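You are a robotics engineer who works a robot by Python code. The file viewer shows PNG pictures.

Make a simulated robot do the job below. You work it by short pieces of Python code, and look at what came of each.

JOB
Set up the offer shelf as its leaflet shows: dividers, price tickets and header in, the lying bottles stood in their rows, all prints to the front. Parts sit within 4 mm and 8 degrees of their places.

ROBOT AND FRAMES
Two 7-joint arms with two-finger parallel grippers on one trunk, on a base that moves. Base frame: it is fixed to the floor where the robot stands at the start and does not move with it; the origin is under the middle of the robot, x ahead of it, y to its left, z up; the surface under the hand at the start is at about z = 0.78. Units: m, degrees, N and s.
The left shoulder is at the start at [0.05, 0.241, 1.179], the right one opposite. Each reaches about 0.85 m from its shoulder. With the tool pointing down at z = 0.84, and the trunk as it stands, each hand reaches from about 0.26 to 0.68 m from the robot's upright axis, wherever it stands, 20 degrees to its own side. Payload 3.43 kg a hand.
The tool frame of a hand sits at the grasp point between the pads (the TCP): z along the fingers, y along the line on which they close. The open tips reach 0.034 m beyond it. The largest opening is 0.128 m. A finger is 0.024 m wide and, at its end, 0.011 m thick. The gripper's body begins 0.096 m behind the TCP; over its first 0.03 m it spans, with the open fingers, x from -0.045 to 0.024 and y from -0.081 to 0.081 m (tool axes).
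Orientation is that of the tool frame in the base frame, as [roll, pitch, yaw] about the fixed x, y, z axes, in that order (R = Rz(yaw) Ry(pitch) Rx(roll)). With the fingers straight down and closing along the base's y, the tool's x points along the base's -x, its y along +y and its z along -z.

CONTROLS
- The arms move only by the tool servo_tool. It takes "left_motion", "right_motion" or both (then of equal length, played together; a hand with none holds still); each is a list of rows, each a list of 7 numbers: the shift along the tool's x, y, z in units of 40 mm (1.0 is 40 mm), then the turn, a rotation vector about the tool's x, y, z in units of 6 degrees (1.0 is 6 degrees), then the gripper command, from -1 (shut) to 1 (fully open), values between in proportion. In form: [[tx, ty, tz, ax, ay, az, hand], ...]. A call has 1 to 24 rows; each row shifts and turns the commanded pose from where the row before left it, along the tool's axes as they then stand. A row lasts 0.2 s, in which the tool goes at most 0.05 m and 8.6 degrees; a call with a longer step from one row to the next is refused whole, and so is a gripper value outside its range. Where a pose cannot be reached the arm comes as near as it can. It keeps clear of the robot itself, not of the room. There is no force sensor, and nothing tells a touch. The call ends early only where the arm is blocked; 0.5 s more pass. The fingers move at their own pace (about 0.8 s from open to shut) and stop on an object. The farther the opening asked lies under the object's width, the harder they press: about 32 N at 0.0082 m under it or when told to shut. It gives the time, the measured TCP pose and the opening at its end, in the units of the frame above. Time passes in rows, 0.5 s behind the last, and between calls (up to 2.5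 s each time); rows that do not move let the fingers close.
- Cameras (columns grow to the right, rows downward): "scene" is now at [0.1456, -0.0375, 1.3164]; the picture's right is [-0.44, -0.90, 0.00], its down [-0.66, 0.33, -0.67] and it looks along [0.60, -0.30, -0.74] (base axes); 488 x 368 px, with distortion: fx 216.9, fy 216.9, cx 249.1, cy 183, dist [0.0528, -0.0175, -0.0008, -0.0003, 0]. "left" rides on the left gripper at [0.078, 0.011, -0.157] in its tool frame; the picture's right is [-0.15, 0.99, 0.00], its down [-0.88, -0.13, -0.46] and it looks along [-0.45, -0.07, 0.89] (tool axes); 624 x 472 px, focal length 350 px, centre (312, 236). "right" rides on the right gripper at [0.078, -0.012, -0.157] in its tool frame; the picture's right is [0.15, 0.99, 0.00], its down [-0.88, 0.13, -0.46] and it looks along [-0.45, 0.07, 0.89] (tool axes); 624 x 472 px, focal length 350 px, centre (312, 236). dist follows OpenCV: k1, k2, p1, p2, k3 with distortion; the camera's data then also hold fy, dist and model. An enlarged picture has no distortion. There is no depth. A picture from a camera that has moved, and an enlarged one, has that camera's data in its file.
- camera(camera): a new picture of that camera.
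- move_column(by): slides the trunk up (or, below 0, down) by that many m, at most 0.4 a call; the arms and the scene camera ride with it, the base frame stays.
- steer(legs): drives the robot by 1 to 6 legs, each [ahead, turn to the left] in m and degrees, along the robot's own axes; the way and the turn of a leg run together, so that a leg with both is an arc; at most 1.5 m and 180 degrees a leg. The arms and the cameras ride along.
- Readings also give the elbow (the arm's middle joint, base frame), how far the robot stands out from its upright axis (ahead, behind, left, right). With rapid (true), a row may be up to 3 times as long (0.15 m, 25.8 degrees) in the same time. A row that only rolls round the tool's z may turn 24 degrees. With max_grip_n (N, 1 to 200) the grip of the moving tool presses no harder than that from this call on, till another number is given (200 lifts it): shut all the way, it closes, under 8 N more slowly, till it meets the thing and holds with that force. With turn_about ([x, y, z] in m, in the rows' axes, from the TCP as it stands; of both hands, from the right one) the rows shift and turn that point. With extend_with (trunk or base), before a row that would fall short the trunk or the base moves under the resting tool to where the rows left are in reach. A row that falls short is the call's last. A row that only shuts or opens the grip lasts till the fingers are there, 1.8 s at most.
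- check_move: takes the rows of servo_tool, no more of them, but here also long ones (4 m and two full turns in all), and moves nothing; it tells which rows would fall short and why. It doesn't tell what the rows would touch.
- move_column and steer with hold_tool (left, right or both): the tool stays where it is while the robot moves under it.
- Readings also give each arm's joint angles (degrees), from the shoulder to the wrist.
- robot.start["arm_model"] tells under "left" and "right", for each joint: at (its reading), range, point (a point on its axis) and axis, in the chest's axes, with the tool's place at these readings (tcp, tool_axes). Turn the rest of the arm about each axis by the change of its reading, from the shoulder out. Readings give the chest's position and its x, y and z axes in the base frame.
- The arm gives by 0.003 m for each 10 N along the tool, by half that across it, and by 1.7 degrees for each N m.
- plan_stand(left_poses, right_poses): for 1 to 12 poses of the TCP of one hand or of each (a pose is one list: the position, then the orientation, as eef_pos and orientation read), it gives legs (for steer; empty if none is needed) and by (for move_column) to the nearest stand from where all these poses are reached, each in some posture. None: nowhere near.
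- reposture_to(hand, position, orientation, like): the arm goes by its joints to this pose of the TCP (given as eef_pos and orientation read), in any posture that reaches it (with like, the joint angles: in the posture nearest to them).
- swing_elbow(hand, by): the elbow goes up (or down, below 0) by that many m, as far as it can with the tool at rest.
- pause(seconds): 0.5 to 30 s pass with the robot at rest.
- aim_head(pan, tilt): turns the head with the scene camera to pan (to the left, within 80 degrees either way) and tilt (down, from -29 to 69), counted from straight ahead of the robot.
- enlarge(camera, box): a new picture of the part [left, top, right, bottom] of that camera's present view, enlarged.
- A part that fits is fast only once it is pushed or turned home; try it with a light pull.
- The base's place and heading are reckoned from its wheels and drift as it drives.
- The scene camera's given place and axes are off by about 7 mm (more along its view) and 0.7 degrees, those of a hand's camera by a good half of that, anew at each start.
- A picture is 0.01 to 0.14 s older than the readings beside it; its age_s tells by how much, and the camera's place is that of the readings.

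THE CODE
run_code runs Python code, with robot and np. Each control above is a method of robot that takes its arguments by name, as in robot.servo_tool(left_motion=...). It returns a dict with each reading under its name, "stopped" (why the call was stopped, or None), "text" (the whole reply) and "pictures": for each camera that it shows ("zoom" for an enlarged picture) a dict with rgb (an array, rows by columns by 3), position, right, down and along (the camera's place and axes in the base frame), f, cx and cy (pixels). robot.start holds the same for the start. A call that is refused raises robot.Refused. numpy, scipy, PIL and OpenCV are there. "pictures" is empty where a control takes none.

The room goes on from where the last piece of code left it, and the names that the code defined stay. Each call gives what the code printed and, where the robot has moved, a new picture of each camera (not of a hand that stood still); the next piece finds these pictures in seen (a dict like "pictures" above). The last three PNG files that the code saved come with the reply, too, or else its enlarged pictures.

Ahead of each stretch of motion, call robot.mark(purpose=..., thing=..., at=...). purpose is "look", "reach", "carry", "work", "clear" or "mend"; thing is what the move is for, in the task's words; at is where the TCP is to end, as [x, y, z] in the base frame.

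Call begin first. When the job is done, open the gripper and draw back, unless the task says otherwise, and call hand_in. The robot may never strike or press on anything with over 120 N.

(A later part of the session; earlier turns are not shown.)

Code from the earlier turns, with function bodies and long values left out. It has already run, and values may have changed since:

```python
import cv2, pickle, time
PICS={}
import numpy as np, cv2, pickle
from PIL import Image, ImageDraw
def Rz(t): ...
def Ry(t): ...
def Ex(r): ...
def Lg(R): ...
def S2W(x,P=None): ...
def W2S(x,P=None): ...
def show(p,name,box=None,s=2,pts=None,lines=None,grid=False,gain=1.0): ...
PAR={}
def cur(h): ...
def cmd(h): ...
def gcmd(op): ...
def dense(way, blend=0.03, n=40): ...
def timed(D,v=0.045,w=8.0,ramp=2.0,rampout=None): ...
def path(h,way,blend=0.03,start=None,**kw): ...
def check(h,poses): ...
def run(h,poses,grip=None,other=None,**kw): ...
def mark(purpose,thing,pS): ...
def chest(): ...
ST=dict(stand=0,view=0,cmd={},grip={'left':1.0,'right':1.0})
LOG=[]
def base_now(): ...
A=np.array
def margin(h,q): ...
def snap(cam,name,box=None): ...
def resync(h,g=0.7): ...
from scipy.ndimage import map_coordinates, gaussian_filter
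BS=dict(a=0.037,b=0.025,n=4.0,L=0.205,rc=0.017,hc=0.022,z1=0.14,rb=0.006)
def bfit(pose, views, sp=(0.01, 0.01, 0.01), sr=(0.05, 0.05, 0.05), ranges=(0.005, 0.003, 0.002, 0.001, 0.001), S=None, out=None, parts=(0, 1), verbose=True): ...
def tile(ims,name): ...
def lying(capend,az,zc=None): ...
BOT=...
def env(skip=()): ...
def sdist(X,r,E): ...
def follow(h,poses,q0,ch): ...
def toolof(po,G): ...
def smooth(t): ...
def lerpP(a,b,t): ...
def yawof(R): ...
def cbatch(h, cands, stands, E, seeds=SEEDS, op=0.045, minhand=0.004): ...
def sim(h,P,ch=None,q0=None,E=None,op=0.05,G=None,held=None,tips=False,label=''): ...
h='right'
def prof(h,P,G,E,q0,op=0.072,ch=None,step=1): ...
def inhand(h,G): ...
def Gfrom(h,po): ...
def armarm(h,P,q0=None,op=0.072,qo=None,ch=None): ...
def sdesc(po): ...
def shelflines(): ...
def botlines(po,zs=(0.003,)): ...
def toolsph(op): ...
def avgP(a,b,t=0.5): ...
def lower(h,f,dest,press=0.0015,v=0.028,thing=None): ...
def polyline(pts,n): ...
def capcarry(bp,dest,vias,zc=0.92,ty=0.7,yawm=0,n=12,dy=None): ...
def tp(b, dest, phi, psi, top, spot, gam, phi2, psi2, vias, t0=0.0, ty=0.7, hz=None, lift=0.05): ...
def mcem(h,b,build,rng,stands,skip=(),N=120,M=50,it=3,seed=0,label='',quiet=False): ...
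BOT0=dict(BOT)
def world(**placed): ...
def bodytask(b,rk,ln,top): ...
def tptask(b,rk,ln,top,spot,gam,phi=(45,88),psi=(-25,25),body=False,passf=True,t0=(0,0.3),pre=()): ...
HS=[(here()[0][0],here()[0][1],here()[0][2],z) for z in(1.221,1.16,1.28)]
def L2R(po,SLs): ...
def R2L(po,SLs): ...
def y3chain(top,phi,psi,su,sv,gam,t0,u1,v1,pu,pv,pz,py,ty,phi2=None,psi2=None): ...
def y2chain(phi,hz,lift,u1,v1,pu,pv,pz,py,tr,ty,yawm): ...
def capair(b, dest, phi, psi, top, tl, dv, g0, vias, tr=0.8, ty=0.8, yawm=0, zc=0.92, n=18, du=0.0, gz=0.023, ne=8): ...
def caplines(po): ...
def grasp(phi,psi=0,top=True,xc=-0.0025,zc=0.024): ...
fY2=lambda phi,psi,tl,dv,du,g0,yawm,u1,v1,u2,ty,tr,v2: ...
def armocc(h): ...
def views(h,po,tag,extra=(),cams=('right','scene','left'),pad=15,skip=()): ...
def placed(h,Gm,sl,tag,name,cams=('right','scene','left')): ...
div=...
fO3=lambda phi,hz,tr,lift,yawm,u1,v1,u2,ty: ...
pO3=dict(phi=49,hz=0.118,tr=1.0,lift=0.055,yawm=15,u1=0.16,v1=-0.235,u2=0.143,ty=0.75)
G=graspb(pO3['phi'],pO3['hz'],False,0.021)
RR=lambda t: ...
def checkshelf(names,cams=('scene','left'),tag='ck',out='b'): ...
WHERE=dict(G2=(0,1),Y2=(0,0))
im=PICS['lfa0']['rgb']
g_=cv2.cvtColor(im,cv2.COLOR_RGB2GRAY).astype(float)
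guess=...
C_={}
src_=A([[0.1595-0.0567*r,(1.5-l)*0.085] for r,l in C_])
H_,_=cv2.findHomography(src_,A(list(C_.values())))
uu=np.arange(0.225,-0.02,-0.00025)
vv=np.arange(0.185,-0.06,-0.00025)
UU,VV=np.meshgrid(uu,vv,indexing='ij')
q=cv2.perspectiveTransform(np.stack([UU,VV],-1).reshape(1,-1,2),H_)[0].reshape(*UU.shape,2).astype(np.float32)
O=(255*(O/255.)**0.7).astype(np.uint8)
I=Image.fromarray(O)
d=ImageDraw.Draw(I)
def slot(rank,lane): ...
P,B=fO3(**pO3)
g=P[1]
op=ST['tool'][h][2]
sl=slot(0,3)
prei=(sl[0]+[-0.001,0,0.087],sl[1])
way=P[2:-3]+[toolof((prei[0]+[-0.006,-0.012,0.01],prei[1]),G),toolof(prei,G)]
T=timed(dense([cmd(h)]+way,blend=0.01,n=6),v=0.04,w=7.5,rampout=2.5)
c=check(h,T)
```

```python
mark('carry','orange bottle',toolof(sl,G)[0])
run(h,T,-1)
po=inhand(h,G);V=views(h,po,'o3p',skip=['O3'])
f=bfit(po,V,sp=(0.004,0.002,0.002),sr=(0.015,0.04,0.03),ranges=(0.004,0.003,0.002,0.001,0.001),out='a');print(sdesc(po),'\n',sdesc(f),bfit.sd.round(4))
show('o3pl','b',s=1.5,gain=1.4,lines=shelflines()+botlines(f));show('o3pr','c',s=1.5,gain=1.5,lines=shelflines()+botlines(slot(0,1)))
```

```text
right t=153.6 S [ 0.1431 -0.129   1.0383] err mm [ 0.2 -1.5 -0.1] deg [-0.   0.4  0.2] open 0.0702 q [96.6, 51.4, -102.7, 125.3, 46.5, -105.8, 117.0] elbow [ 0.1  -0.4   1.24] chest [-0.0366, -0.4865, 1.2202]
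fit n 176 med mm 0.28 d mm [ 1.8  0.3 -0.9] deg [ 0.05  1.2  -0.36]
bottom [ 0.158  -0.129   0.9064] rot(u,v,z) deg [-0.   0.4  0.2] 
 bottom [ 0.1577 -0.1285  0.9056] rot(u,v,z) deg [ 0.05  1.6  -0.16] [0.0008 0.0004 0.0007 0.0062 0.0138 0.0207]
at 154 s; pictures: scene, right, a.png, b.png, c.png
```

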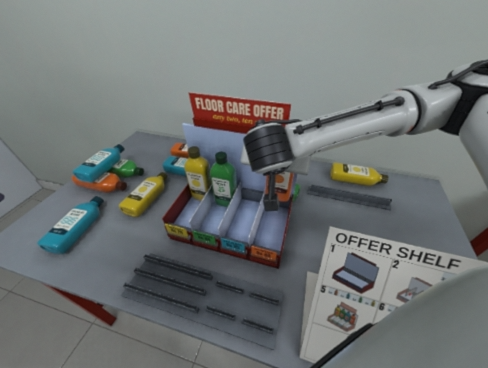

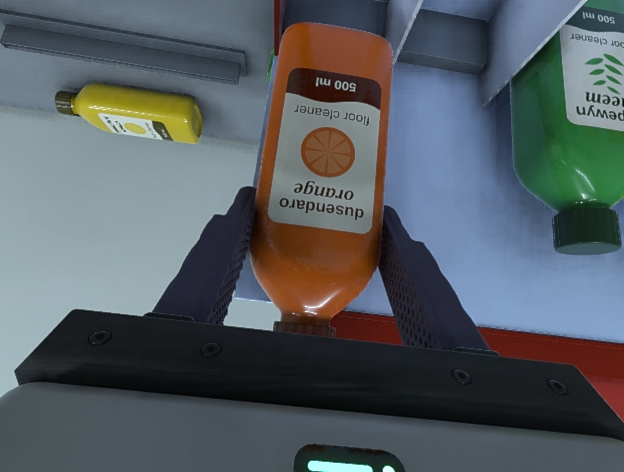

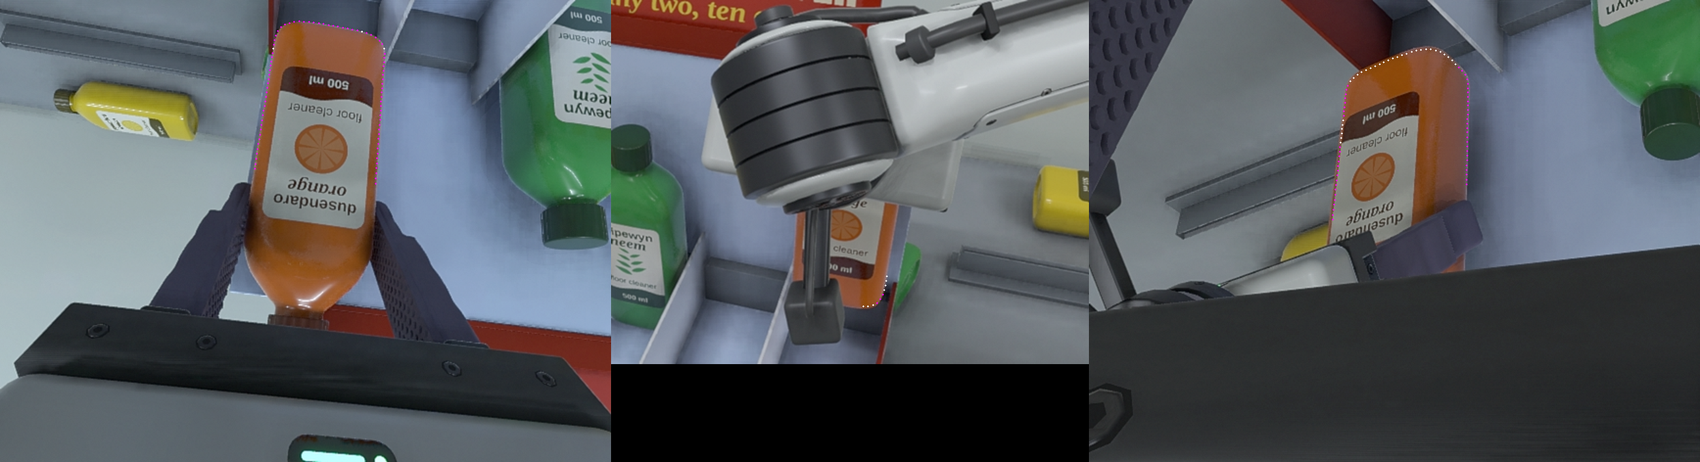

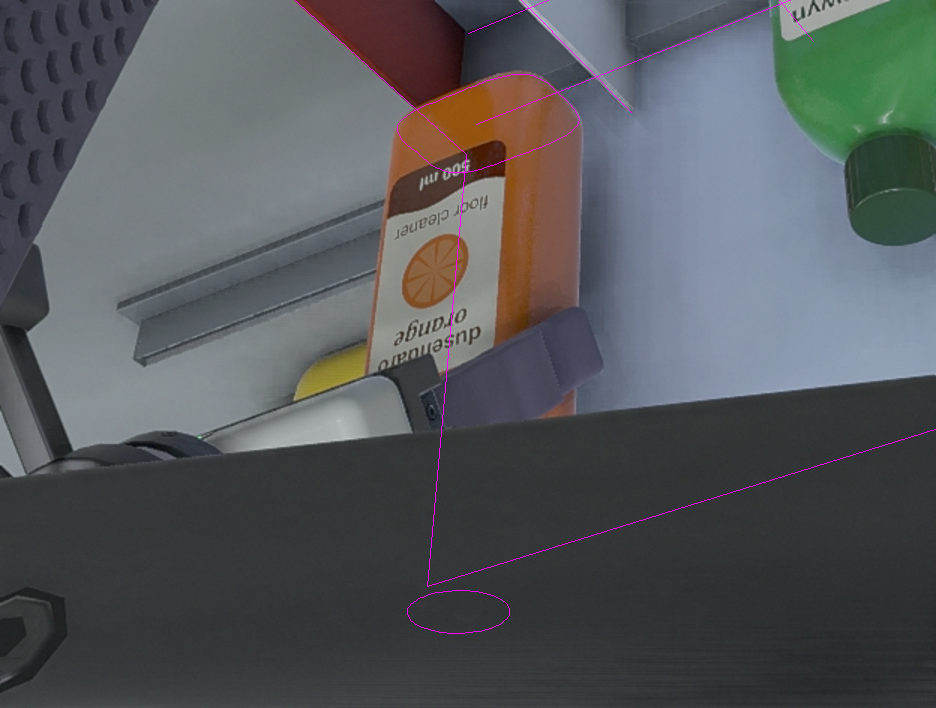

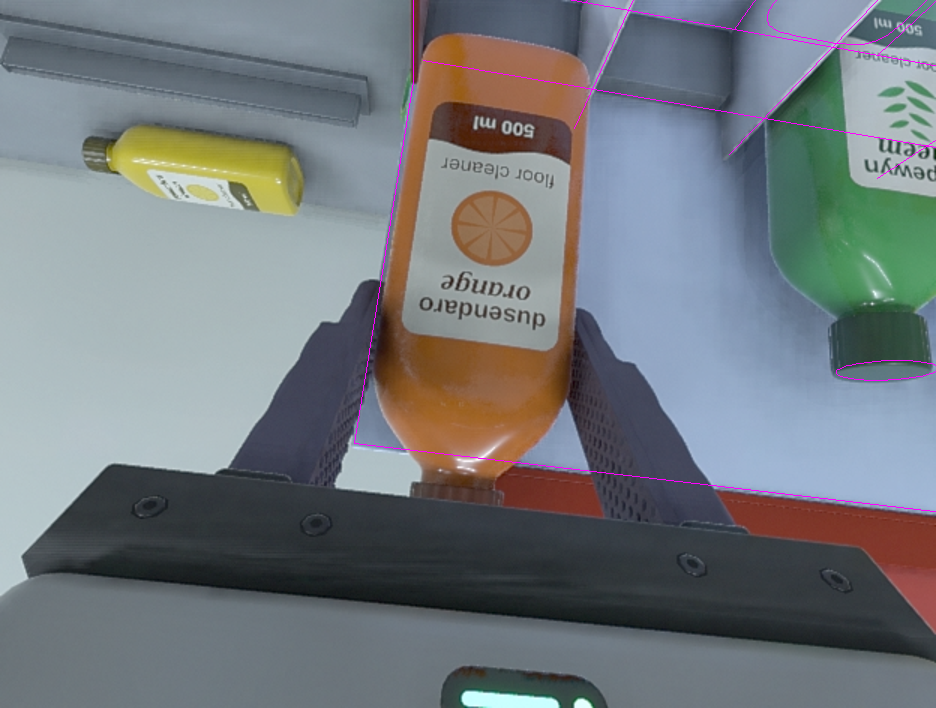

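```python
f=bfit(po,V,sp=(0.002,0.002,0.002),sr=(0.006,0.008,0.02),ranges=(0.003,0.002,0.001,0.001));print(sdesc(f))
Gm=Gfrom(h,f);resync(h,1.0)
T=lower(h,f,(sl[0]+[0,0,0.004],sl[1]),press=0.0,thing='orange bottle');run(h,T,-1)
def hover(h,Gm,sl,tag,name,cams=('right','scene','left'),sr=(0.008,0.01,0.02)):
    po=inhand(h,Gm);V=views(h,po,tag,extra=div,skip=[name],cams=cams)
    f=bfit(po,V,sp=(0.002,0.002,0.001),sr=sr,ranges=(0.003,0.002,0.001,0.001));print(sdesc(po),'\n',sdesc(f),'off mm',((f[0]-sl[0])*1000).round(1),'cap',((f[0]+f[1][:,2]*BS['L']-sl[0]-[0,0,BS['L']])*1000).round(1),'sd',(bfit.sd[:3]*1000).round(1),[(t[0],len(t[2])) for t in bfit.T])
    tile([show(tag+c[0],None,s=1.3 if c!='scene' else 1.6,gain=1.5,lines=shelflines()+botlines(f)) for c in cams if c!=h],'a');return f
f=hover(h,Gm,sl,'o3q','O3')
```

```text
fit n 175 med mm 0.31 d mm [-0.3  0.1 -0.7] deg [ 0.13 -0.05 -0.66]
bottom [ 0.1578 -0.1286  0.9057] rot(u,v,z) deg [ 0.13  0.35 -0.46]
right t=155.6 S [ 0.1459 -0.1273  0.9579] err mm [1.6 0.4 1.8] deg [-0.13 -0.36 -0.26] open 0.0702 q [86.1, 49.3, -107.7, 121.4, 35.0, -100.9, 122.3] elbow [ 0.1  -0.39  1.2 ] chest [-0.0365, -0.4865, 1.2202]
fit n 46 med mm 0.2 d mm [0.4 0.1 0.2] deg [ 0.1  -0.12  0.17]
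bottom [ 0.1623 -0.1275  0.8255] rot(u,v,z) deg [-0.13 -0.36 -0.26] 
 bottom [ 0.1629 -0.1273  0.8257] rot(u,v,z) deg [-0.02 -0.48 -0.09] off mm [3.1 0.2 6.1] cap [1.5 0.3 6. ] sd [0.8 0.4 0.8] [('o3qr', 33), ('o3ql', 13)]
at 156 s; pictures: scene, right, a.png
```

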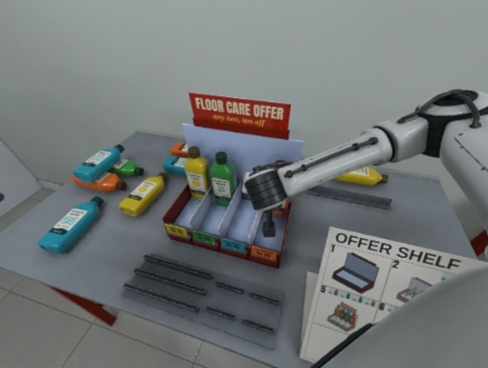

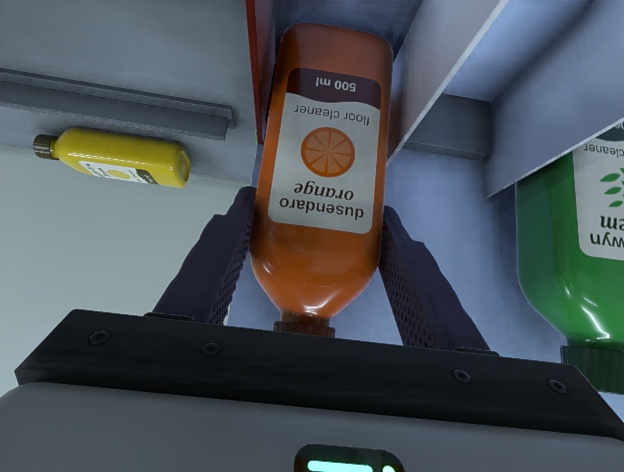

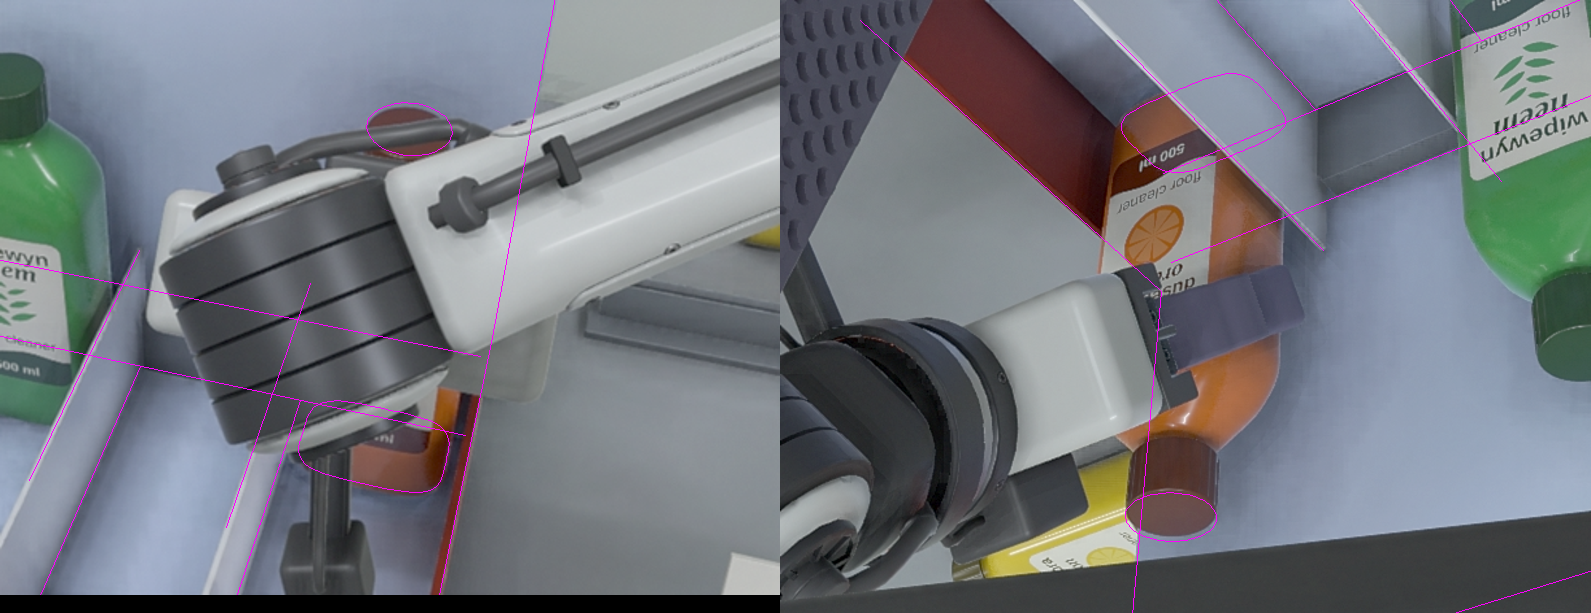

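```python
def setdown(h,f,dest,press=0.0012):
    resync(h,1.0);Rd=dest[1]@f[1].T;pc,Rc=cmd(h);tg=(dest[0]+Rd@(pc-f[0])-[0,0,press],Rd@Rc)
    run(h,[(A([tg[0][0],tg[0][1],pc[2]-0.25*(pc[2]-tg[0][2])]),tg[1]),tg],-1)
po=inhand(h,Gm);fa=(po[0]+[0,0.0001,0],Ry(np.radians(-0.05))@po[1]);Gm=Gfrom(h,fa)
setdown(h,fa,sl)
f=hover(h,Gm,sl,'o3t','O3')
```

```text
right t=156.3 S [ 0.1439 -0.128   0.9517] err mm [-0.5 -0.2  0.8] deg [ 0.01 -0.61 -0.11] open 0.0702 q [85.3, 48.9, -108.0, 121.2, 34.2, -100.9, 123.0] elbow [ 0.1  -0.39  1.2 ] chest [-0.037, -0.4866, 1.2203]
fit n 41 med mm 0.23 d mm [0.6 0.1 0.2] deg [ 0.01 -0.02  0.15]
bottom [ 0.1607 -0.1277  0.8193] rot(u,v,z) deg [ 0.01 -0.61 -0.11] 
 bottom [ 0.1613 -0.1276  0.8195] rot(u,v,z) deg [ 0.02 -0.62  0.04] off mm [ 1.5 -0.1 -0.1] cap [-0.6 -0.2 -0.1] sd [0.8 0.5 0.8] [('o3tr', 31), ('o3tl', 10)]
at 156 s; pictures: scene, right, a.png
```

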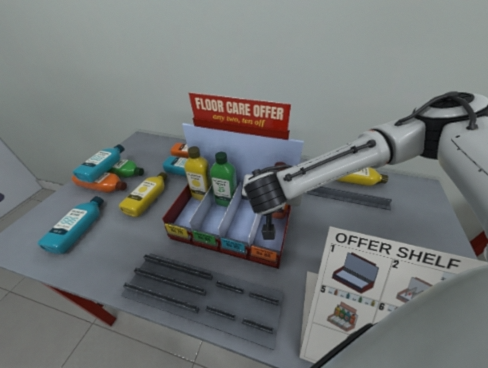

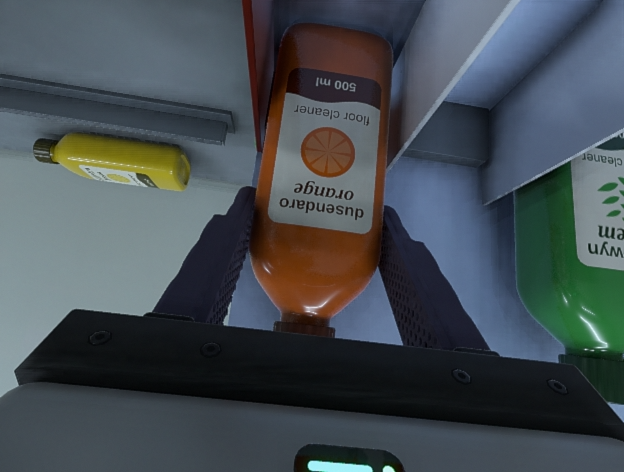

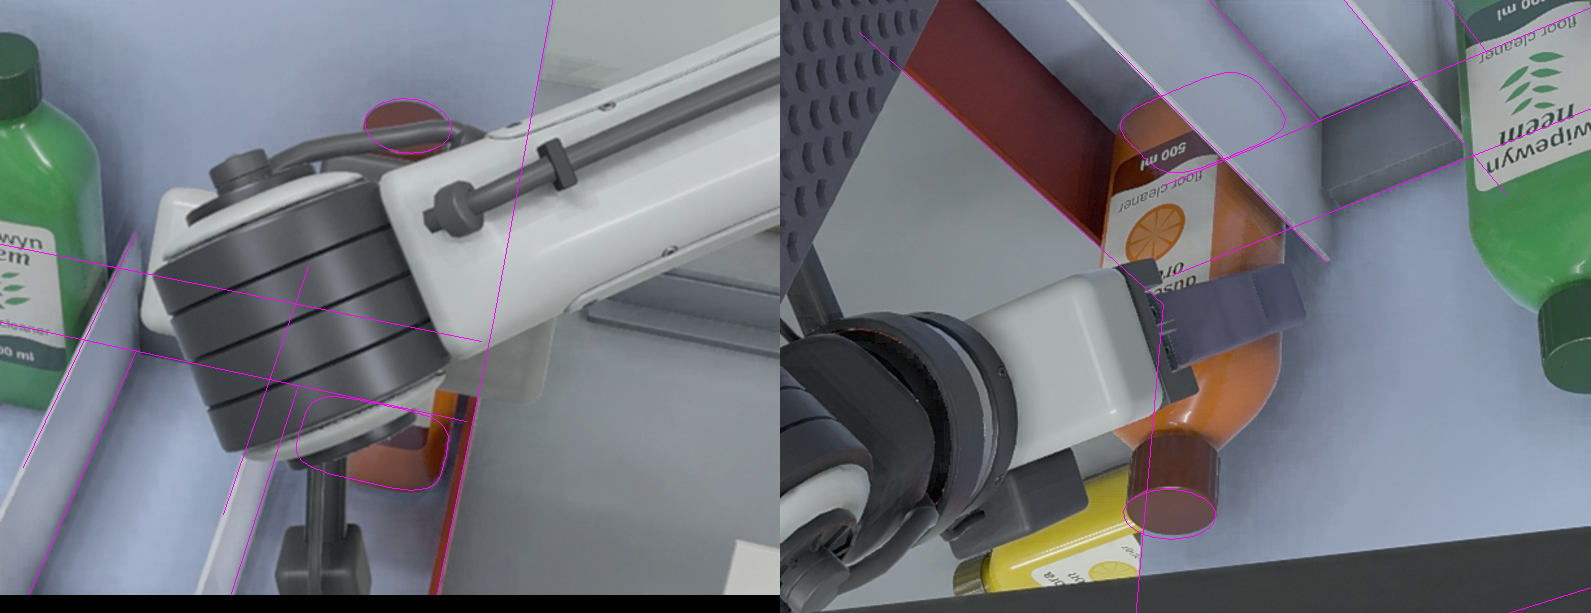

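```python
BOT['O3']=(slot(0,3)[0]+[0.0008,0,0],np.eye(3));BOT0['O3']=BOT['O3'];WHERE['O3']=(0,3)
print('start',W2S([0,0,0]),-np.degrees(PAR['syaw']),'out',ST['r']['stands out'],robot.start.get('stands out'))
print([(round(l['time_s']),l['robot x, y, heading']) for i,l in enumerate(LOG) if i==0 or np.abs(A(l['robot x, y, heading'])-A(LOG[i-1]['robot x, y, heading'])).max()>0.05])
print(robot.start['text'][:2500])
tile([show('body1',None,s=1.3,gain=1.3),show('room1',None,s=1.3,gain=1.3)],'a');tile([show('room0',None,s=1.3,gain=1.3),show('room',None,s=1.3,gain=1.3)],'b')
```

```text
start [-0.5542  0.2243  0.    ] 19.975807280452692 out [0.545, 0.28, 0.483, 0.528] [0.418, 0.28, 0.336, 0.594]
[(3, [-0.0027, -0.0019, 0.1]), (95, [-0.0924, -0.5155, 26.6]), (97, [-0.0341, -0.4862, 26.4])]
time_s: 0.0
left_eef_pos: [0.3729, -0.0004, 1.2138]
left_orientation: [180.0, 0.0, 180.0]
left_opening: 0.1281
left_joint angles: [125.8, 10.3, -84.2, 82.2, 124.3, -105.2, 78.5]
left_elbow: [0.2996, 0.2805, 1.3634]
right_eef_pos: [0.2849, -0.4295, 1.1747]
right_orientation: [180.0, -0.1, -180.0]
right_opening: 0.1282
right_joint angles: [22.1, 113.7, 7.5, 110.5, 123.2, -108.8, 23.0]
right_elbow: [0.0214, -0.5229, 1.3041]
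trunk travel left (down, up): [-0.35, 0.051]
robot x, y, heading: [-0.0027, -0.0019, 0.1]
stands out: [0.418, 0.28, 0.336, 0.594]
chest position: [0.0008, -0.0018, 1.1787]
chest axes: [[1.0, 0.0, 0.0], [0.0, 1.0, 0.0], [0.0, 0.0, 1.0]]
head pan, tilt: [-26.4, 47.9]
at 156 s; pictures: a.png, b.png
```

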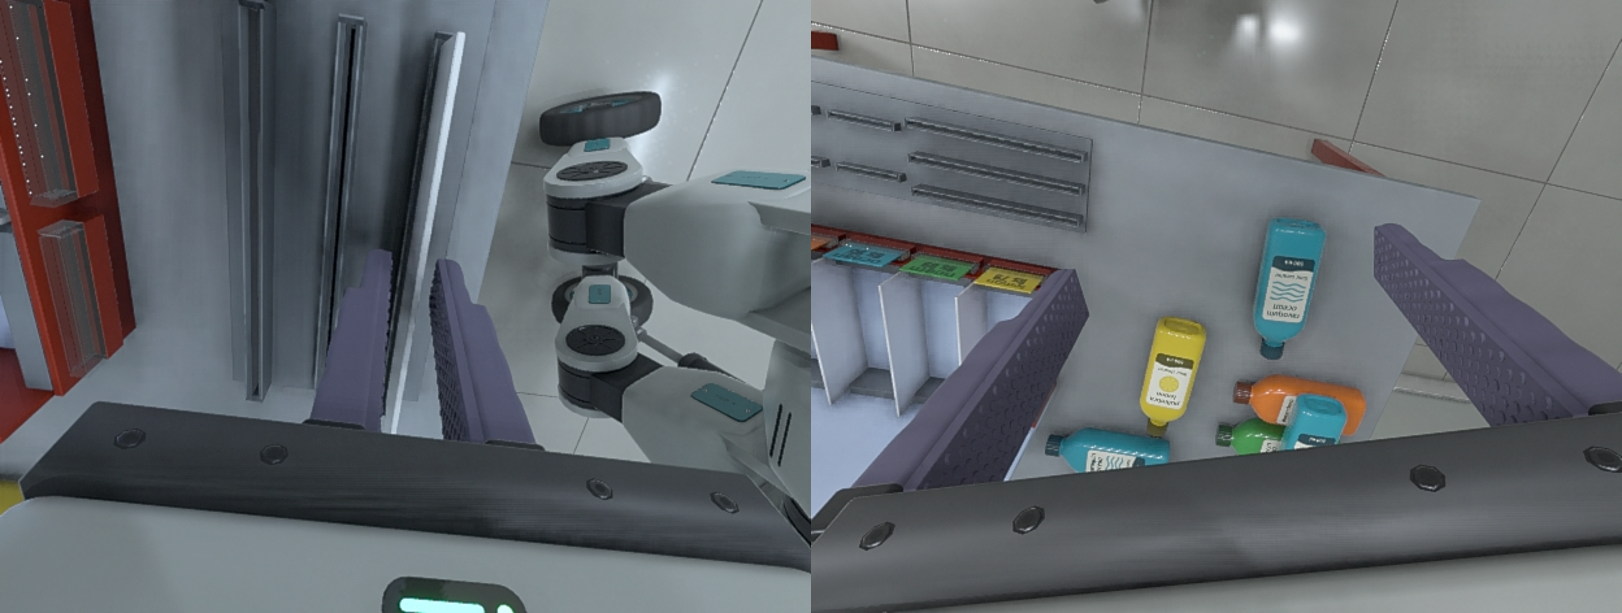

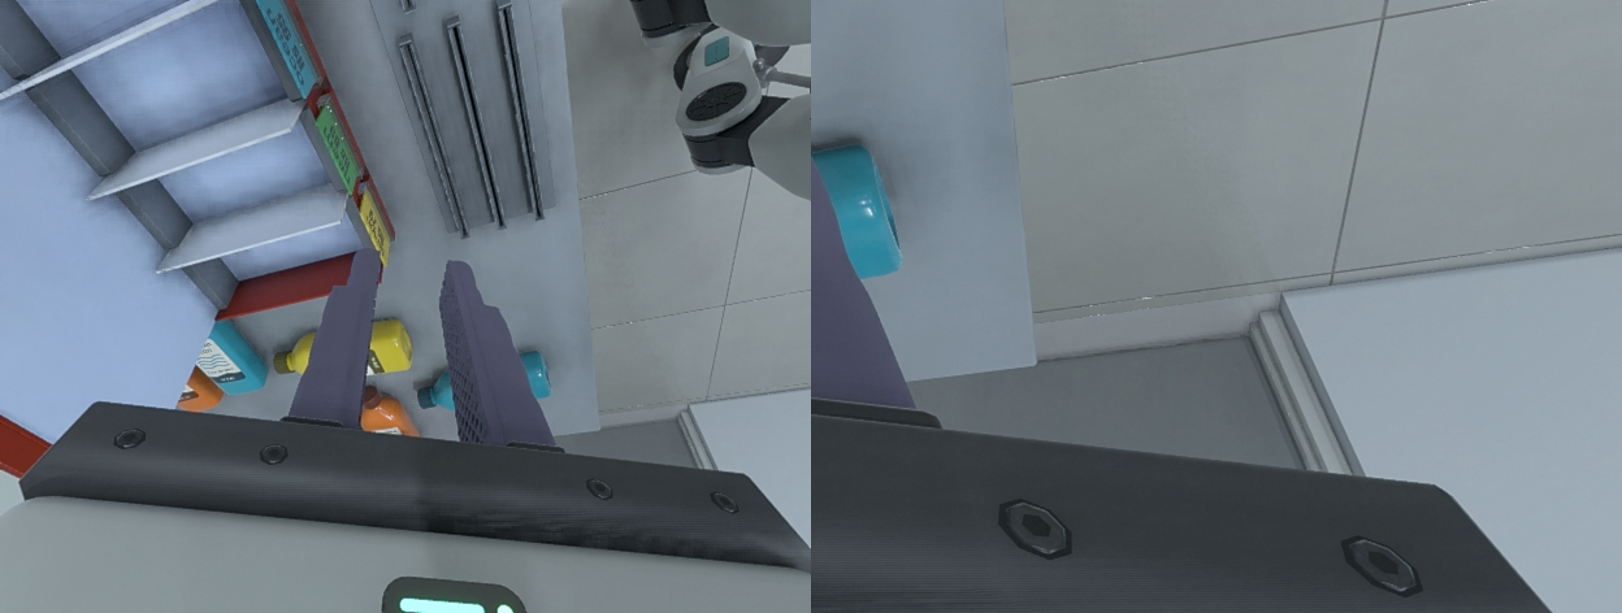

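```python
snap('left','bodyL');bu,bv,bh=base_now()
def circ(r,z,c=(bu,bv)): t=np.linspace(0,2*np.pi,60);return S2W(np.c_[c[0]+r*np.cos(t),c[1]+r*np.sin(t),np.full(60,z)])
snap('left','bodyL2',[0,0,260,197])
show('bodyL2','a',s=2,gain=1.4,lines=[circ(r,0.77) for r in(0.1,0.15,0.2)]+[S2W(A([[-0.21,-0.7,0.7786],[-0.21,0.3,0.7786]]))])
for pl in[[(0.33,0.25,0.83)],]:
    pass
print(robot.check_move.__doc__ if hasattr(robot.check_move,'__doc__') else '')
print({k:v for k,v in ST['r'].items() if k in('trunk travel left (down, up)','chest position','chest axes')})
```

```text
None
{'trunk travel left (down, up)': [-0.392, 0.009], 'chest position': [-0.037, -0.4866, 1.2203], 'chest axes': [[0.8955, 0.445, 0.0], [-0.445, 0.8955, 0.0002], [0.0001, -0.0002, 1.0]]}
at 156 s; pictures: a.png
```

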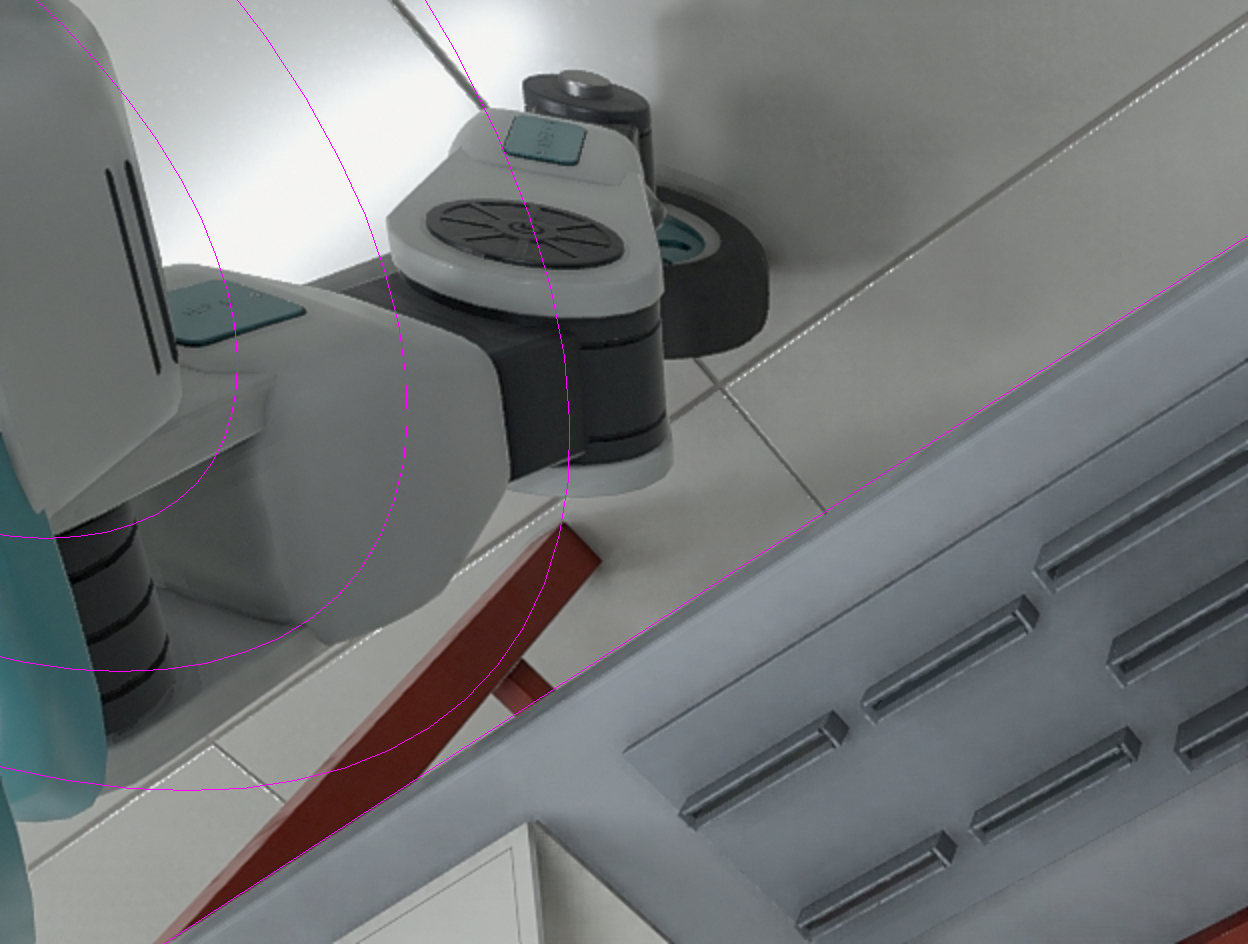

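```python
SL=(-0.415,0.30,-50,1.16)
def y3full(top,**k):
    P,B=y3chain(top,**k);G=y3chain.G;pk=y3chain.park;dz=SL[3]-chest()[0][2]
    pL=R2L(pk,SL);y0=yawof(pL[1]);d=slot(1,0)
    Q=[]
    for p,f in polyline([pL[0],[-0.02,0.11,0.92],[0.1,0.1275,0.91],d[0]],8):
        Q.append(toolof(L2R((p,Rz(np.radians(y0*(1-smooth(f/0.65))))),SL),G))
    y3full.Q=Q;return P,B
fY3=lambda **k:y3full(False,**k)
Y3R=mcem('right','Y3',fY3,dict(phi=(80,90),psi=(15,25),su=(0.437,0.45),sv=(-0.42,-0.29),gam=(10,90),t0=(0.1,0.45),u1=(0.25,0.36),v1=(-0.36,-0.26),pu=(-0.08,-0.02),pv=(-0.12,0.0),pz=(0.92,0.96),py=(30,95),ty=(0.6,1.0),phi2=(20,50),psi2=(-10,45)),HS[:1],N=400,M=150,it=5)
for r in Y3R[0][:3]:
    P,B=fY3(**r[2]);qs,em=follow(h,y3full.Q,r[5],chest());print(round(r[0],2),em,[int(margin(h,q).min()) for q in qs],np.degrees(qs[-1]).round(0))
r=Y3R[0][0];P,B=fY3(**r[2]);prof(h,P,None,env(['Y3']),r[4],op=0.04)
```

```text
Y3 1.02 17s 
      0 [1.4 1.5 3.1 0.9 2.3] {'phi': 90.0, 'psi': 25.0, 'su': 0.445, 'sv': -0.393, 'gam': 48.746, 't0': 0.103, 'u1': 0.306, 'v1': -0.36, 'pu': -0.023, 'pv': -0.009, 'pz': 0.96, 'py': 72.083, 'ty': 0.75, 'phi2': 39.397, 'psi2': 41.779} [64, 81, -86, 54, 91, -46, 112] [117, 60, -98, 114, 118, -60, -15]
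1.02 1.1267312397640567e-05 [29, 33, 39, 40, 29, 17, 8, 9] [100. -13. -95.  56. 120. -53. -29.]
1.02 2.8966173592605084e-05 [32, 36, 43, 37, 25, 12, 3, 5] [ 99. -18. -92.  48. 118. -62. -33.]
1.02 2.1184826414643274e-05 [34, 37, 43, 38, 27, 14, 5, 6] [ 99. -16. -94.  50. 121. -59. -35.]
0 [ 0.424 -0.486  0.879] hand  47 tip    hstand arm  80 jm 52 [64, 81, -86, 54, 91, -46, 112]
1 [ 0.438 -0.486  0.827] hand   5 tip    table  arm  56 jm 36 [58, 72, -87, 38, 101, -41, 102]
2 [ 0.438 -0.474  0.859] hand  37 tip    table  arm  71 jm 46 [69, 73, -94, 48, 80, -49, 118]
3 [ 0.445 -0.463  0.889] hand  63 tip    wall   arm  78 jm 47 [75, 70, -96, 49, 68, -57, 121]
4 [ 0.46  -0.454  0.915] hand  47 tip    wall   arm  81 jm 47 [78, 67, -99, 49, 59, -61, 118]
5 [ 0.474 -0.445  0.937] hand  32 tip    wall   arm  85 jm 45 [80, 65, -102, 51, 51, -62, 116]
6 [ 0.482 -0.435  0.954] hand  23 tip    wall   arm  87 jm 42 [82, 67, -105, 58, 40, -62, 116]
7 [ 0.479 -0.424  0.966] hand  26 tip    wall   arm  88 jm 38 [82, 70, -109, 67, 27, -62, 119]
8 [ 0.466 -0.414  0.972] hand  41 tip    wall   arm  86 jm 34 [81, 73, -113, 76, 12, -64, 125]
9 [ 0.444 -0.403  0.973] hand  63 tip    wall   arm  81 jm 31 [78, 74, -116, 82, -2, -70, 131]
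10 [ 0.42  -0.387  0.967] hand  64 cam    hstand arm  71 jm 28 [74, 70, -119, 83, -10, -81, 135]
11 [ 0.422 -0.389  0.972] hand  87 tip    wall   arm  87 jm 30 [81, 79, -117, 91, -3, -67, 124]
12 [ 0.424 -0.391  0.977] hand  88 tip    wall   arm  95 jm 32 [88, 86, -115, 93, 12, -54, 105]
13 [ 0.427 -0.393  0.981] hand  88 tip    wall   arm  98 jm 36 [94, 88, -111, 88, 37, -48, 79]
14 [ 0.431 -0.394  0.985] hand  88 tip    wall   arm 102 jm 39 [98, 85, -108, 78, 63, -51, 51]
15 [ 0.431 -0.394  1.038] hand  87 tip    wall   arm 104 jm 43 [103, 87, -104, 79, 66, -58, 41]
16 [ 0.409 -0.391  1.077] hand 106 tip    wall   arm 102 jm 47 [108, 92, -100, 84, 70, -63, 30]
17 [ 0.363 -0.382  1.101] hand 149 tip    wall   arm  91 jm 48 [111, 99, -96, 93, 76, -67, 18]
18 [ 0.318 -0.374  1.125] hand 192 tip    wall   arm  80 jm 43 [114, 103, -92, 98, 85, -72, 3]
19 [ 0.273 -0.358  1.139] hand 162 tip    panel  arm  74 jm 38 [116, 106, -90, 100, 96, -77, -12]
20 [ 0.23  -0.334  1.145] hand 136 tip    panel  arm  72 jm 33 [117, 106, -90, 102, 105, -82, -24]
21 [ 0.186 -0.31   1.151] hand 126 tip    panel  arm  75 jm 29 [118, 104, -90, 104, 113, -86, -34]
22 [ 0.142 -0.285  1.158] hand 110 tip    panel  arm  80 jm 26 [119, 102, -91, 106, 119, -89, -40]
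23 [ 0.097 -0.26   1.164] hand 115 tip    leaf4  arm  86 jm 26 [120, 100, -91, 111, 124, -89, -41]
24 [ 0.069 -0.217  1.166] hand 105 tip    leaf4  arm 102 jm 30 [119, 94, -93, 114, 126, -85, -40]
25 [ 0.048 -0.168  1.166] hand 111 body   hdr    arm 113 jm 28 [118, 86, -94, 116, 125, -78, -34]
26 [ 0.026 -0.119  1.166] hand 103 body   hdr    arm 124 jm 27 [117, 78, -95, 117, 123, -71, -27]
27 [ 0.004 -0.07   1.166] hand 116 body   hdr    arm 129 jm 28 [116, 69, -96, 116, 120, -66, -20]
28 [-0.018 -0.021  1.166] hand 134 body   hdr    arm 135 jm 30 [116, 60, -96, 114, 117, -61, -14]
err 8.002129387275847e-05
at 156 s; pictures: none, as the robot has not moved
```

```python
_env=env
def env(skip=()):
    N,lo,hi=_env(skip);lo[N.index('wall')][0]=ST.get('wallu',0.55);return N,lo,hi
ST['wallu']=0.52
Y3R=mcem('right','Y3',fY3,dict(phi=(85,90),psi=(22,26),su=(0.437,0.45),sv=(-0.40,-0.29),gam=(20,90),t0=(0.15,0.55),u1=(0.25,0.36),v1=(-0.36,-0.26),pu=(-0.06,-0.02),pv=(-0.08,0.0),pz=(0.97,0.98),py=(50,80),ty=(0.6,1.0),phi2=(42,55),psi2=(25,45)),HS[:1],N=400,M=150,it=5)
ST['wallu']=0.55
for r in Y3R[0][:5]:
    P,B=fY3(**r[2]);qs,em=follow(h,y3full.Q,r[5],chest());print(round(r[0],2),round(em,4),[int(margin(h,q).min()) for q in qs],np.degrees(qs[-1]).round(0))
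r=Y3R[0][0];pY3=r[2];P,B=fY3(**r[2]);prof(h,P,None,env(['Y3']),r[4],op=0.04)
g=P[1];pre=(g[0]-g[1][:,2]*0.05,g[1]);pc,Rc0=cur(h);out=(pc-Rc0[:,2]*0.05+[0,0,0.005],Rc0);print('turn',np.degrees(Lg(pre[1]@Rc0.T)).round(0))
RR=lambda t:lerpP((pc,Rc0),(pc,pre[1]),t)[1]
for a1,a2 in[(0.2,0.6),(0.35,0.75),(0.1,0.4)]:
    way=[out,(A([0.11,-0.27,1.01]),RR(a1)),(A([0.33,-0.43,0.96]),RR(a2)),pre]
    T1=path(h,way,blend=[0.015,0.06,0.06],start=(pc,Rc0));q1=sim(h,T1[1:],op=0.09,tips=True,label='reach')
    sim(h,[pre]+P[1:],q0=q1,op=0.04,E=env(['Y3']),label='  on')
```

```text
Y3 1.15 19s 
      0 [1.4 1.5 3.1 1.  2.2] {'phi': 90.0, 'psi': 26.0, 'su': 0.439, 'sv': -0.392, 'gam': 40.461, 't0': 0.322, 'u1': 0.263, 'v1': -0.326, 'pu': -0.046, 'pv': -0.009, 'pz': 0.978, 'py': 77.088, 'ty': 0.751, 'phi2': 52.666, 'psi2': 43.513} [60, 82, -83, 56, 89, -45, 113] [112, 67, -96, 117, 128, -51, -30]
1.15 0.0 [25, 28, 34, 38, 36, 24, 17, 17] [ 94.  -5. -95.  65. 125. -41. -38.]
1.15 0.0 [23, 26, 32, 40, 36, 25, 18, 18] [ 92.  -4. -93.  67. 120. -40. -34.]
1.15 0.0 [24, 27, 33, 40, 36, 24, 18, 18] [ 94.  -4. -94.  68. 120. -39. -31.]
1.15 0.0 [22, 26, 32, 38, 36, 24, 17, 17] [ 95.  -6. -96.  65. 125. -41. -37.]
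1.15 0.0 [22, 25, 31, 39, 36, 25, 19, 19] [ 93.  -4. -93.  68. 119. -39. -32.]
0 [ 0.423 -0.486  0.879] hand  47 tip    hstand arm  80 jm 54 [60, 82, -83, 56, 89, -45, 113]
1 [ 0.438 -0.486  0.827] hand   5 tip    table  arm  55 jm 39 [56, 73, -83, 41, 98, -40, 104]
2 [ 0.438 -0.474  0.859] hand  36 tip    table  arm  69 jm 47 [65, 74, -89, 49, 77, -48, 120]
3 [ 0.438 -0.458  0.889] hand  65 tip    hstand arm  75 jm 45 [72, 71, -92, 53, 64, -59, 127]
4 [ 0.437 -0.436  0.915] hand  71 tip    wall   arm  78 jm 43 [76, 66, -94, 54, 55, -70, 129]
5 [ 0.445 -0.421  0.937] hand  63 tip    wall   arm  80 jm 40 [78, 61, -97, 52, 48, -75, 127]
6 [ 0.455 -0.413  0.954] hand  50 tip    wall   arm  81 jm 39 [80, 60, -101, 54, 40, -76, 123]
7 [ 0.46  -0.408  0.966] hand  45 tip    wall   arm  82 jm 40 [80, 63, -105, 62, 31, -75, 123]
8 [ 0.454 -0.404  0.972] hand  52 tip    wall   arm  82 jm 37 [80, 67, -110, 72, 18, -75, 125]
9 [ 0.437 -0.398  0.973] hand  69 tip    wall   arm  75 jm 32 [78, 69, -115, 79, 5, -78, 130]
10 [ 0.415 -0.382  0.967] hand  62 cam    hstand arm  62 jm 28 [74, 65, -118, 80, -3, -87, 133]
11 [ 0.417 -0.385  0.971] hand  91 tip    wall   arm  82 jm 30 [80, 73, -117, 88, 0, -77, 126]
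12 [ 0.418 -0.387  0.975] hand  91 tip    wall   arm  91 jm 31 [85, 80, -116, 92, 6, -67, 116]
13 [ 0.42  -0.389  0.978] hand  92 tip    wall   arm  96 jm 33 [90, 85, -114, 93, 18, -57, 102]
14 [ 0.422 -0.39   0.981] hand  93 tip    wall   arm  98 jm 36 [94, 87, -111, 90, 34, -51, 83]
15 [ 0.422 -0.391  1.035] hand  94 tip    wall   arm  99 jm 40 [99, 91, -107, 93, 41, -54, 69]
16 [ 0.399 -0.385  1.071] hand 115 tip    wall   arm  93 jm 45 [103, 98, -102, 99, 48, -54, 55]
17 [ 0.352 -0.372  1.09 ] hand 157 tip    wall   arm  82 jm 36 [105, 106, -98, 108, 59, -51, 37]
18 [ 0.307 -0.358  1.109] hand 170 cam    leaf4  arm  75 jm 33 [105, 113, -94, 111, 79, -50, 12]
19 [ 0.264 -0.345  1.128] hand 144 tip    panel  arm  69 jm 31 [108, 116, -91, 110, 100, -55, -15]
20 [ 0.221 -0.326  1.142] hand 127 tip    panel  arm  64 jm 33 [111, 114, -90, 107, 115, -66, -34]
21 [ 0.179 -0.305  1.154] hand 122 tip    panel  arm  66 jm 36 [113, 111, -91, 104, 125, -75, -46]
22 [ 0.136 -0.282  1.166] hand 114 tip    panel  arm  73 jm 32 [115, 106, -91, 104, 132, -82, -53]
23 [ 0.092 -0.259  1.179] hand 124 tip    hdr    arm  81 jm 27 [115, 103, -91, 107, 137, -85, -55]
24 [ 0.066 -0.213  1.18 ] hand 114 finger hdr    arm  97 jm 25 [115, 96, -93, 109, 139, -81, -54]
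25 [ 0.04  -0.166  1.18 ] hand 106 body   hdr    arm 107 jm 26 [114, 90, -94, 113, 138, -73, -50]
26 [ 0.015 -0.119  1.18 ] hand  99 body   hdr    arm 114 jm 28 [114, 84, -95, 116, 135, -65, -43]
27 [-0.011 -0.072  1.18 ] hand 114 body   hdr    arm 123 jm 27 [113, 76, -96, 117, 132, -57, -37]
28 [-0.037 -0.025  1.18 ] hand 132 cam    hdr    arm 128 jm 27 [113, 66, -97, 117, 129, -51, -30]
err 5.942855097058418e-05
turn [ 55.  19. -71.]
reach n 16 err 0.0109 q [84, 83, -114, 58, 94, -41, 115] {'arm': (0.0635, ('wrist', 'leaf4', 5)), 'hand': (-0.0086, ('cam', 'leaf4', 4)), 'self': (0.1154, 2), 'jm': (1.1459, (4, 3)), 'ext': (0.058, 15)}
  on n 29 err 0.0001 q [136, 63, -125, 117, 142, -43, -41] {'arm': (-0.0004, ('upper', 'leaf4', 19)), 'hand': (0.0247, ('finger', 'hstand', 1)), 'self': (0.1599, 28), 'jm': (1.1459, (3, 12)), 'ext': (0.025, 1)}
reach n 15 err 0.0043 q [81, 83, -109, 58, 93, -41, 115] {'arm': (0.0715, ('wrist', 'leaf4', 3)), 'hand': (-0.0041, ('tip', 'O3s', 1)), 'self': (0.1182, 3), 'jm': (1.1459, (4, 4)), 'ext': (0.058, 14)}
  on n 29 err 0.0001 q [136, 63, -125, 117, 142, -43, -41] {'arm': (-0.0004, ('upper', 'leaf4', 19)), 'hand': (0.0248, ('finger', 'hstand', 1)), 'self': (0.1599, 28), 'jm': (1.1459, (3, 12)), 'ext': (0.025, 1)}
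reach n 18 err 0.0187 q [87, 82, -118, 58, 95, -40, 115] {'arm': (0.0531, ('wrist', 'leaf4', 5)), 'hand': (-0.0196, ('cam', 'leaf4', 4)), 'self': (0.1105, 2), 'jm': (1.1459, (4, 3)), 'ext': (0.058, 17)}
  on n 29 err 0.0001 q [136, 63, -125, 117, 142, -43, -41] {'arm': (-0.0004, ('upper', 'leaf4', 19)), 'hand': (0.0247, ('finger', 'hstand', 1)), 'self': (0.1599, 28), 'jm': (1.1459, (3, 12)), 'ext': (0.025, 1)}
at 156 s; pictures: none, as the robot has not moved
```

```python
src3='''
def reachopt(h,start,q0,pre,Pnext,vr,skip=(),op=0.09,N=150,it=5,seed=0,E=None,Eh=None,rot=35,n=14,wlen=0.25,lead=()):
    # vr: boxes for the via points; orientations: slerp share plus a free turn
    ch=chest();rg=np.random.default_rng(seed);E=E or env(skip);Eh=Eh or env();TS,TN=toolsph(op);k=len(vr)
    lo=np.concatenate([[*[b[0] for b in v],0.0,-rot,-rot,-rot] for v in vr]);hi=np.concatenate([[*[b[1] for b in v],1.0,rot,rot,rot] for v in vr])
    def way(x):
        y=(lo+(hi-lo)*x).reshape(k,7);return [(a[:3],Ex(np.radians(a[4:]))@lerpP(start,pre,a[3])[1]) for a in y]+[pre]
    def samp(W):
        D=dense([start]+W,0.05,n=5);ds=A([max(np.linalg.norm(D[i+1][0]-D[i][0])/0.045,np.degrees(np.linalg.norm(Lg(D[i+1][1]@D[i][1].T)))/8) for i in range(len(D)-1)])+1e-9;s=np.r_[0,np.cumsum(ds)];o=[]
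        for x in np.linspace(0,s[-1],n+1):
            i=min(np.searchsorted(s,x,side='right')-1,len(D)-2);o.append(lerpP(D[i],D[i+1],(x-s[i])/ds[i]))
        return o,s[-1]
    X=rg.uniform(0,1,(N,len(lo)));X[:N//2]=0.5+(X[:N//2]-0.5)*0.5
    for j in range(k): X[:,j*7+3]=np.clip((j+1)/(k+1)+rg.normal(0,0.18,N),0,1)
    allr=[];st=[(ch[0][0],ch[0][1],yawof(ch[1]),ch[0][2])]
    for t in range(it):
        C=[];meta=[]
        for x in X:
            Pp,L=samp(way(x));Y=np.concatenate([TS[:,:3]@R.T+p for p,R in Pp[1:-1]]);hc=sdist(Y,np.tile(TS[:,3],n-1),Eh).min()
            if hc>0.004: C.append((Pp+list(Pnext),[None]));meta.append((x,L,hc))
        res=cbatch(h,C,st,E,A([q0]),minhand=-1) if C else []
        for r in res:
            x,L,hc=meta[r[1]];tm=np.r_[r[3][:4],hc/0.022];allr.append((min(tm.min(),1.15)+0.03*np.minimum(tm,1.6).sum()-wlen*L/20,x,tm,L,r[5]))
        allr.sort(key=lambda r:-r[0]);allr=allr[:10]
        if not allr: X=rg.uniform(0,1,(N,len(lo)));continue
        el=A([r[1] for r in allr]);X=np.clip(el[rg.integers(len(el),size=N)]+rg.normal(0,0.16/(1+t*0.6),(N,len(lo))),0,1)
    r=allr[0];print('reach',round(r[0],2),r[2].round(1),'rows %.0f'%r[3],np.degrees(r[4]).round(0),(lo+(hi-lo)*r[1]).reshape(k,7).round(2).tolist());return way(r[1])
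'''
open('lib10.py','w').write(src3);exec(src3)
out=(pc-Rc0[:,2]*0.048+[0,0,0.012],Rc0);qo=follow(h,[out],np.radians(ST['r'][h+'_joint angles']),chest())[0][-1]
t0_=time.time();W=reachopt(h,out,qo,pre,P[1:],[((0.08,0.16),(-0.27,-0.16),(1.0,1.1)),((0.2,0.38),(-0.46,-0.28),(0.92,1.05))],skip=['Y3'],N=200,it=6);print(time.time()-t0_)
T1=path(h,[out]+W,blend=[0.012,0.05,0.05],start=(pc,Rc0));q1=prof(h,T1,None,env(),np.radians(ST['r'][h+'_joint angles']),op=0.09)
sim(h,[pre]+P[1:],q0=q1,op=0.04,E=env(['Y3']),label='  on')
```

```text
reach 0.58 [0.8 0.8 2.4 1.  0.7] rows 24 [ 126.   65. -112.  117.  135.  -47.  -35.] [[0.12, -0.16, 1.1, 0.79, 5.62, -18.26, 11.28], [0.29, -0.43, 0.97, 0.28, -12.41, 33.93, -7.96]]
24.273759603500366
0 [ 0.137 -0.128  0.96 ] hand   6 finger O3     arm  57 jm 13 [86, 49, -107, 123, 35, -102, 123]
1 [ 0.115 -0.128  0.986] hand   8 tip    O3     arm  74 jm  7 [88, 48, -105, 127, 39, -108, 124]
2 [ 0.109 -0.132  1.005] hand  11 tip    O3     arm  87 jm  5 [89, 49, -102, 129, 41, -110, 130]
3 [ 0.111 -0.135  1.018] hand  17 tip    O3s    arm  95 jm  5 [89, 51, -99, 131, 42, -110, 135]
4 [ 0.113 -0.139  1.03 ] hand  18 tip    O3c    arm  99 jm  5 [89, 54, -96, 132, 43, -110, 140]
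5 [ 0.115 -0.143  1.043] hand  23 tip    O3c    arm 100 jm  6 [89, 56, -93, 134, 43, -109, 146]
6 [ 0.117 -0.147  1.055] hand  33 tip    O3s    arm 100 jm  6 [89, 58, -91, 135, 44, -109, 152]
7 [ 0.119 -0.151  1.068] hand  28 tip    hdr    arm 101 jm  6 [89, 60, -88, 136, 45, -109, 157]
8 [ 0.121 -0.155  1.08 ] hand  24 tip    hdr    arm 102 jm  6 [89, 61, -85, 137, 46, -109, 163]
9 [ 0.126 -0.164  1.091] hand  17 tip    hdr    arm 103 jm  4 [90, 65, -83, 138, 48, -108, 168]
10 [ 0.148 -0.201  1.08 ] hand  13 tip    panel  arm 104 jm  8 [90, 75, -81, 136, 54, -100, 159]
11 [ 0.169 -0.235  1.064] hand  18 tip    panel  arm 103 jm 11 [89, 82, -81, 133, 59, -95, 146]
12 [ 0.19  -0.27   1.048] hand  47 finger panel  arm 104 jm 17 [88, 87, -82, 127, 63, -92, 133]
13 [ 0.211 -0.304  1.032] hand  78 finger panel  arm 104 jm 23 [88, 89, -83, 121, 67, -90, 120]
14 [ 0.231 -0.339  1.015] hand  97 body   panel  arm 103 jm 24 [87, 90, -84, 113, 70, -91, 108]
15 [ 0.252 -0.373  0.999] hand 116 body   panel  arm 102 jm 24 [85, 90, -85, 105, 71, -91, 96]
16 [ 0.273 -0.408  0.982] hand 132 tip    hstand arm 101 jm 23 [84, 88, -86, 95, 72, -92, 84]
17 [ 0.299 -0.437  0.963] hand 110 tip    hstand arm  99 jm 26 [82, 86, -88, 85, 72, -89, 79]
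18 [ 0.314 -0.445  0.951] hand 101 tip    Y3     arm  98 jm 31 [81, 87, -89, 82, 74, -84, 83]
19 [ 0.329 -0.45   0.939] hand  87 tip    Y3     arm  97 jm 37 [80, 87, -89, 78, 76, -78, 88]
20 [ 0.343 -0.456  0.928] hand  73 tip    Y3     arm  97 jm 43 [79, 87, -90, 75, 77, -72, 92]
21 [ 0.358 -0.462  0.917] hand  62 tip    hstand arm  95 jm 48 [77, 87, -91, 72, 80, -67, 97]
22 [ 0.373 -0.468  0.906] hand  48 tip    hstand arm  94 jm 54 [75, 86, -92, 69, 82, -61, 101]
23 [ 0.387 -0.474  0.895] hand  34 tip    hstand arm  92 jm 54 [74, 86, -93, 65, 84, -55, 106]
24 [ 0.402 -0.48   0.883] hand  21 tip    hstand arm  89 jm 53 [72, 85, -94, 62, 87, -49, 111]
25 [ 0.413 -0.484  0.875] hand  13 tip    hstand arm  86 jm 52 [70, 83, -95, 59, 90, -44, 114]
26 [ 0.416 -0.486  0.872] hand  13 tip    hstand arm  85 jm 52 [69, 83, -95, 58, 91, -43, 115]
err 2.474274779860984e-06
  on n 29 err 0.0001 q [125, 65, -112, 117, 135, -47, -35] {'arm': (0.0315, ('upper', 'leaf4', 20)), 'hand': (0.0248, ('finger', 'hstand', 1)), 'self': (0.1599, 28), 'jm': (14.1569, (3, 11)), 'ext': (0.025, 1)}
at 156 s; pictures: none, as the robot has not moved
```

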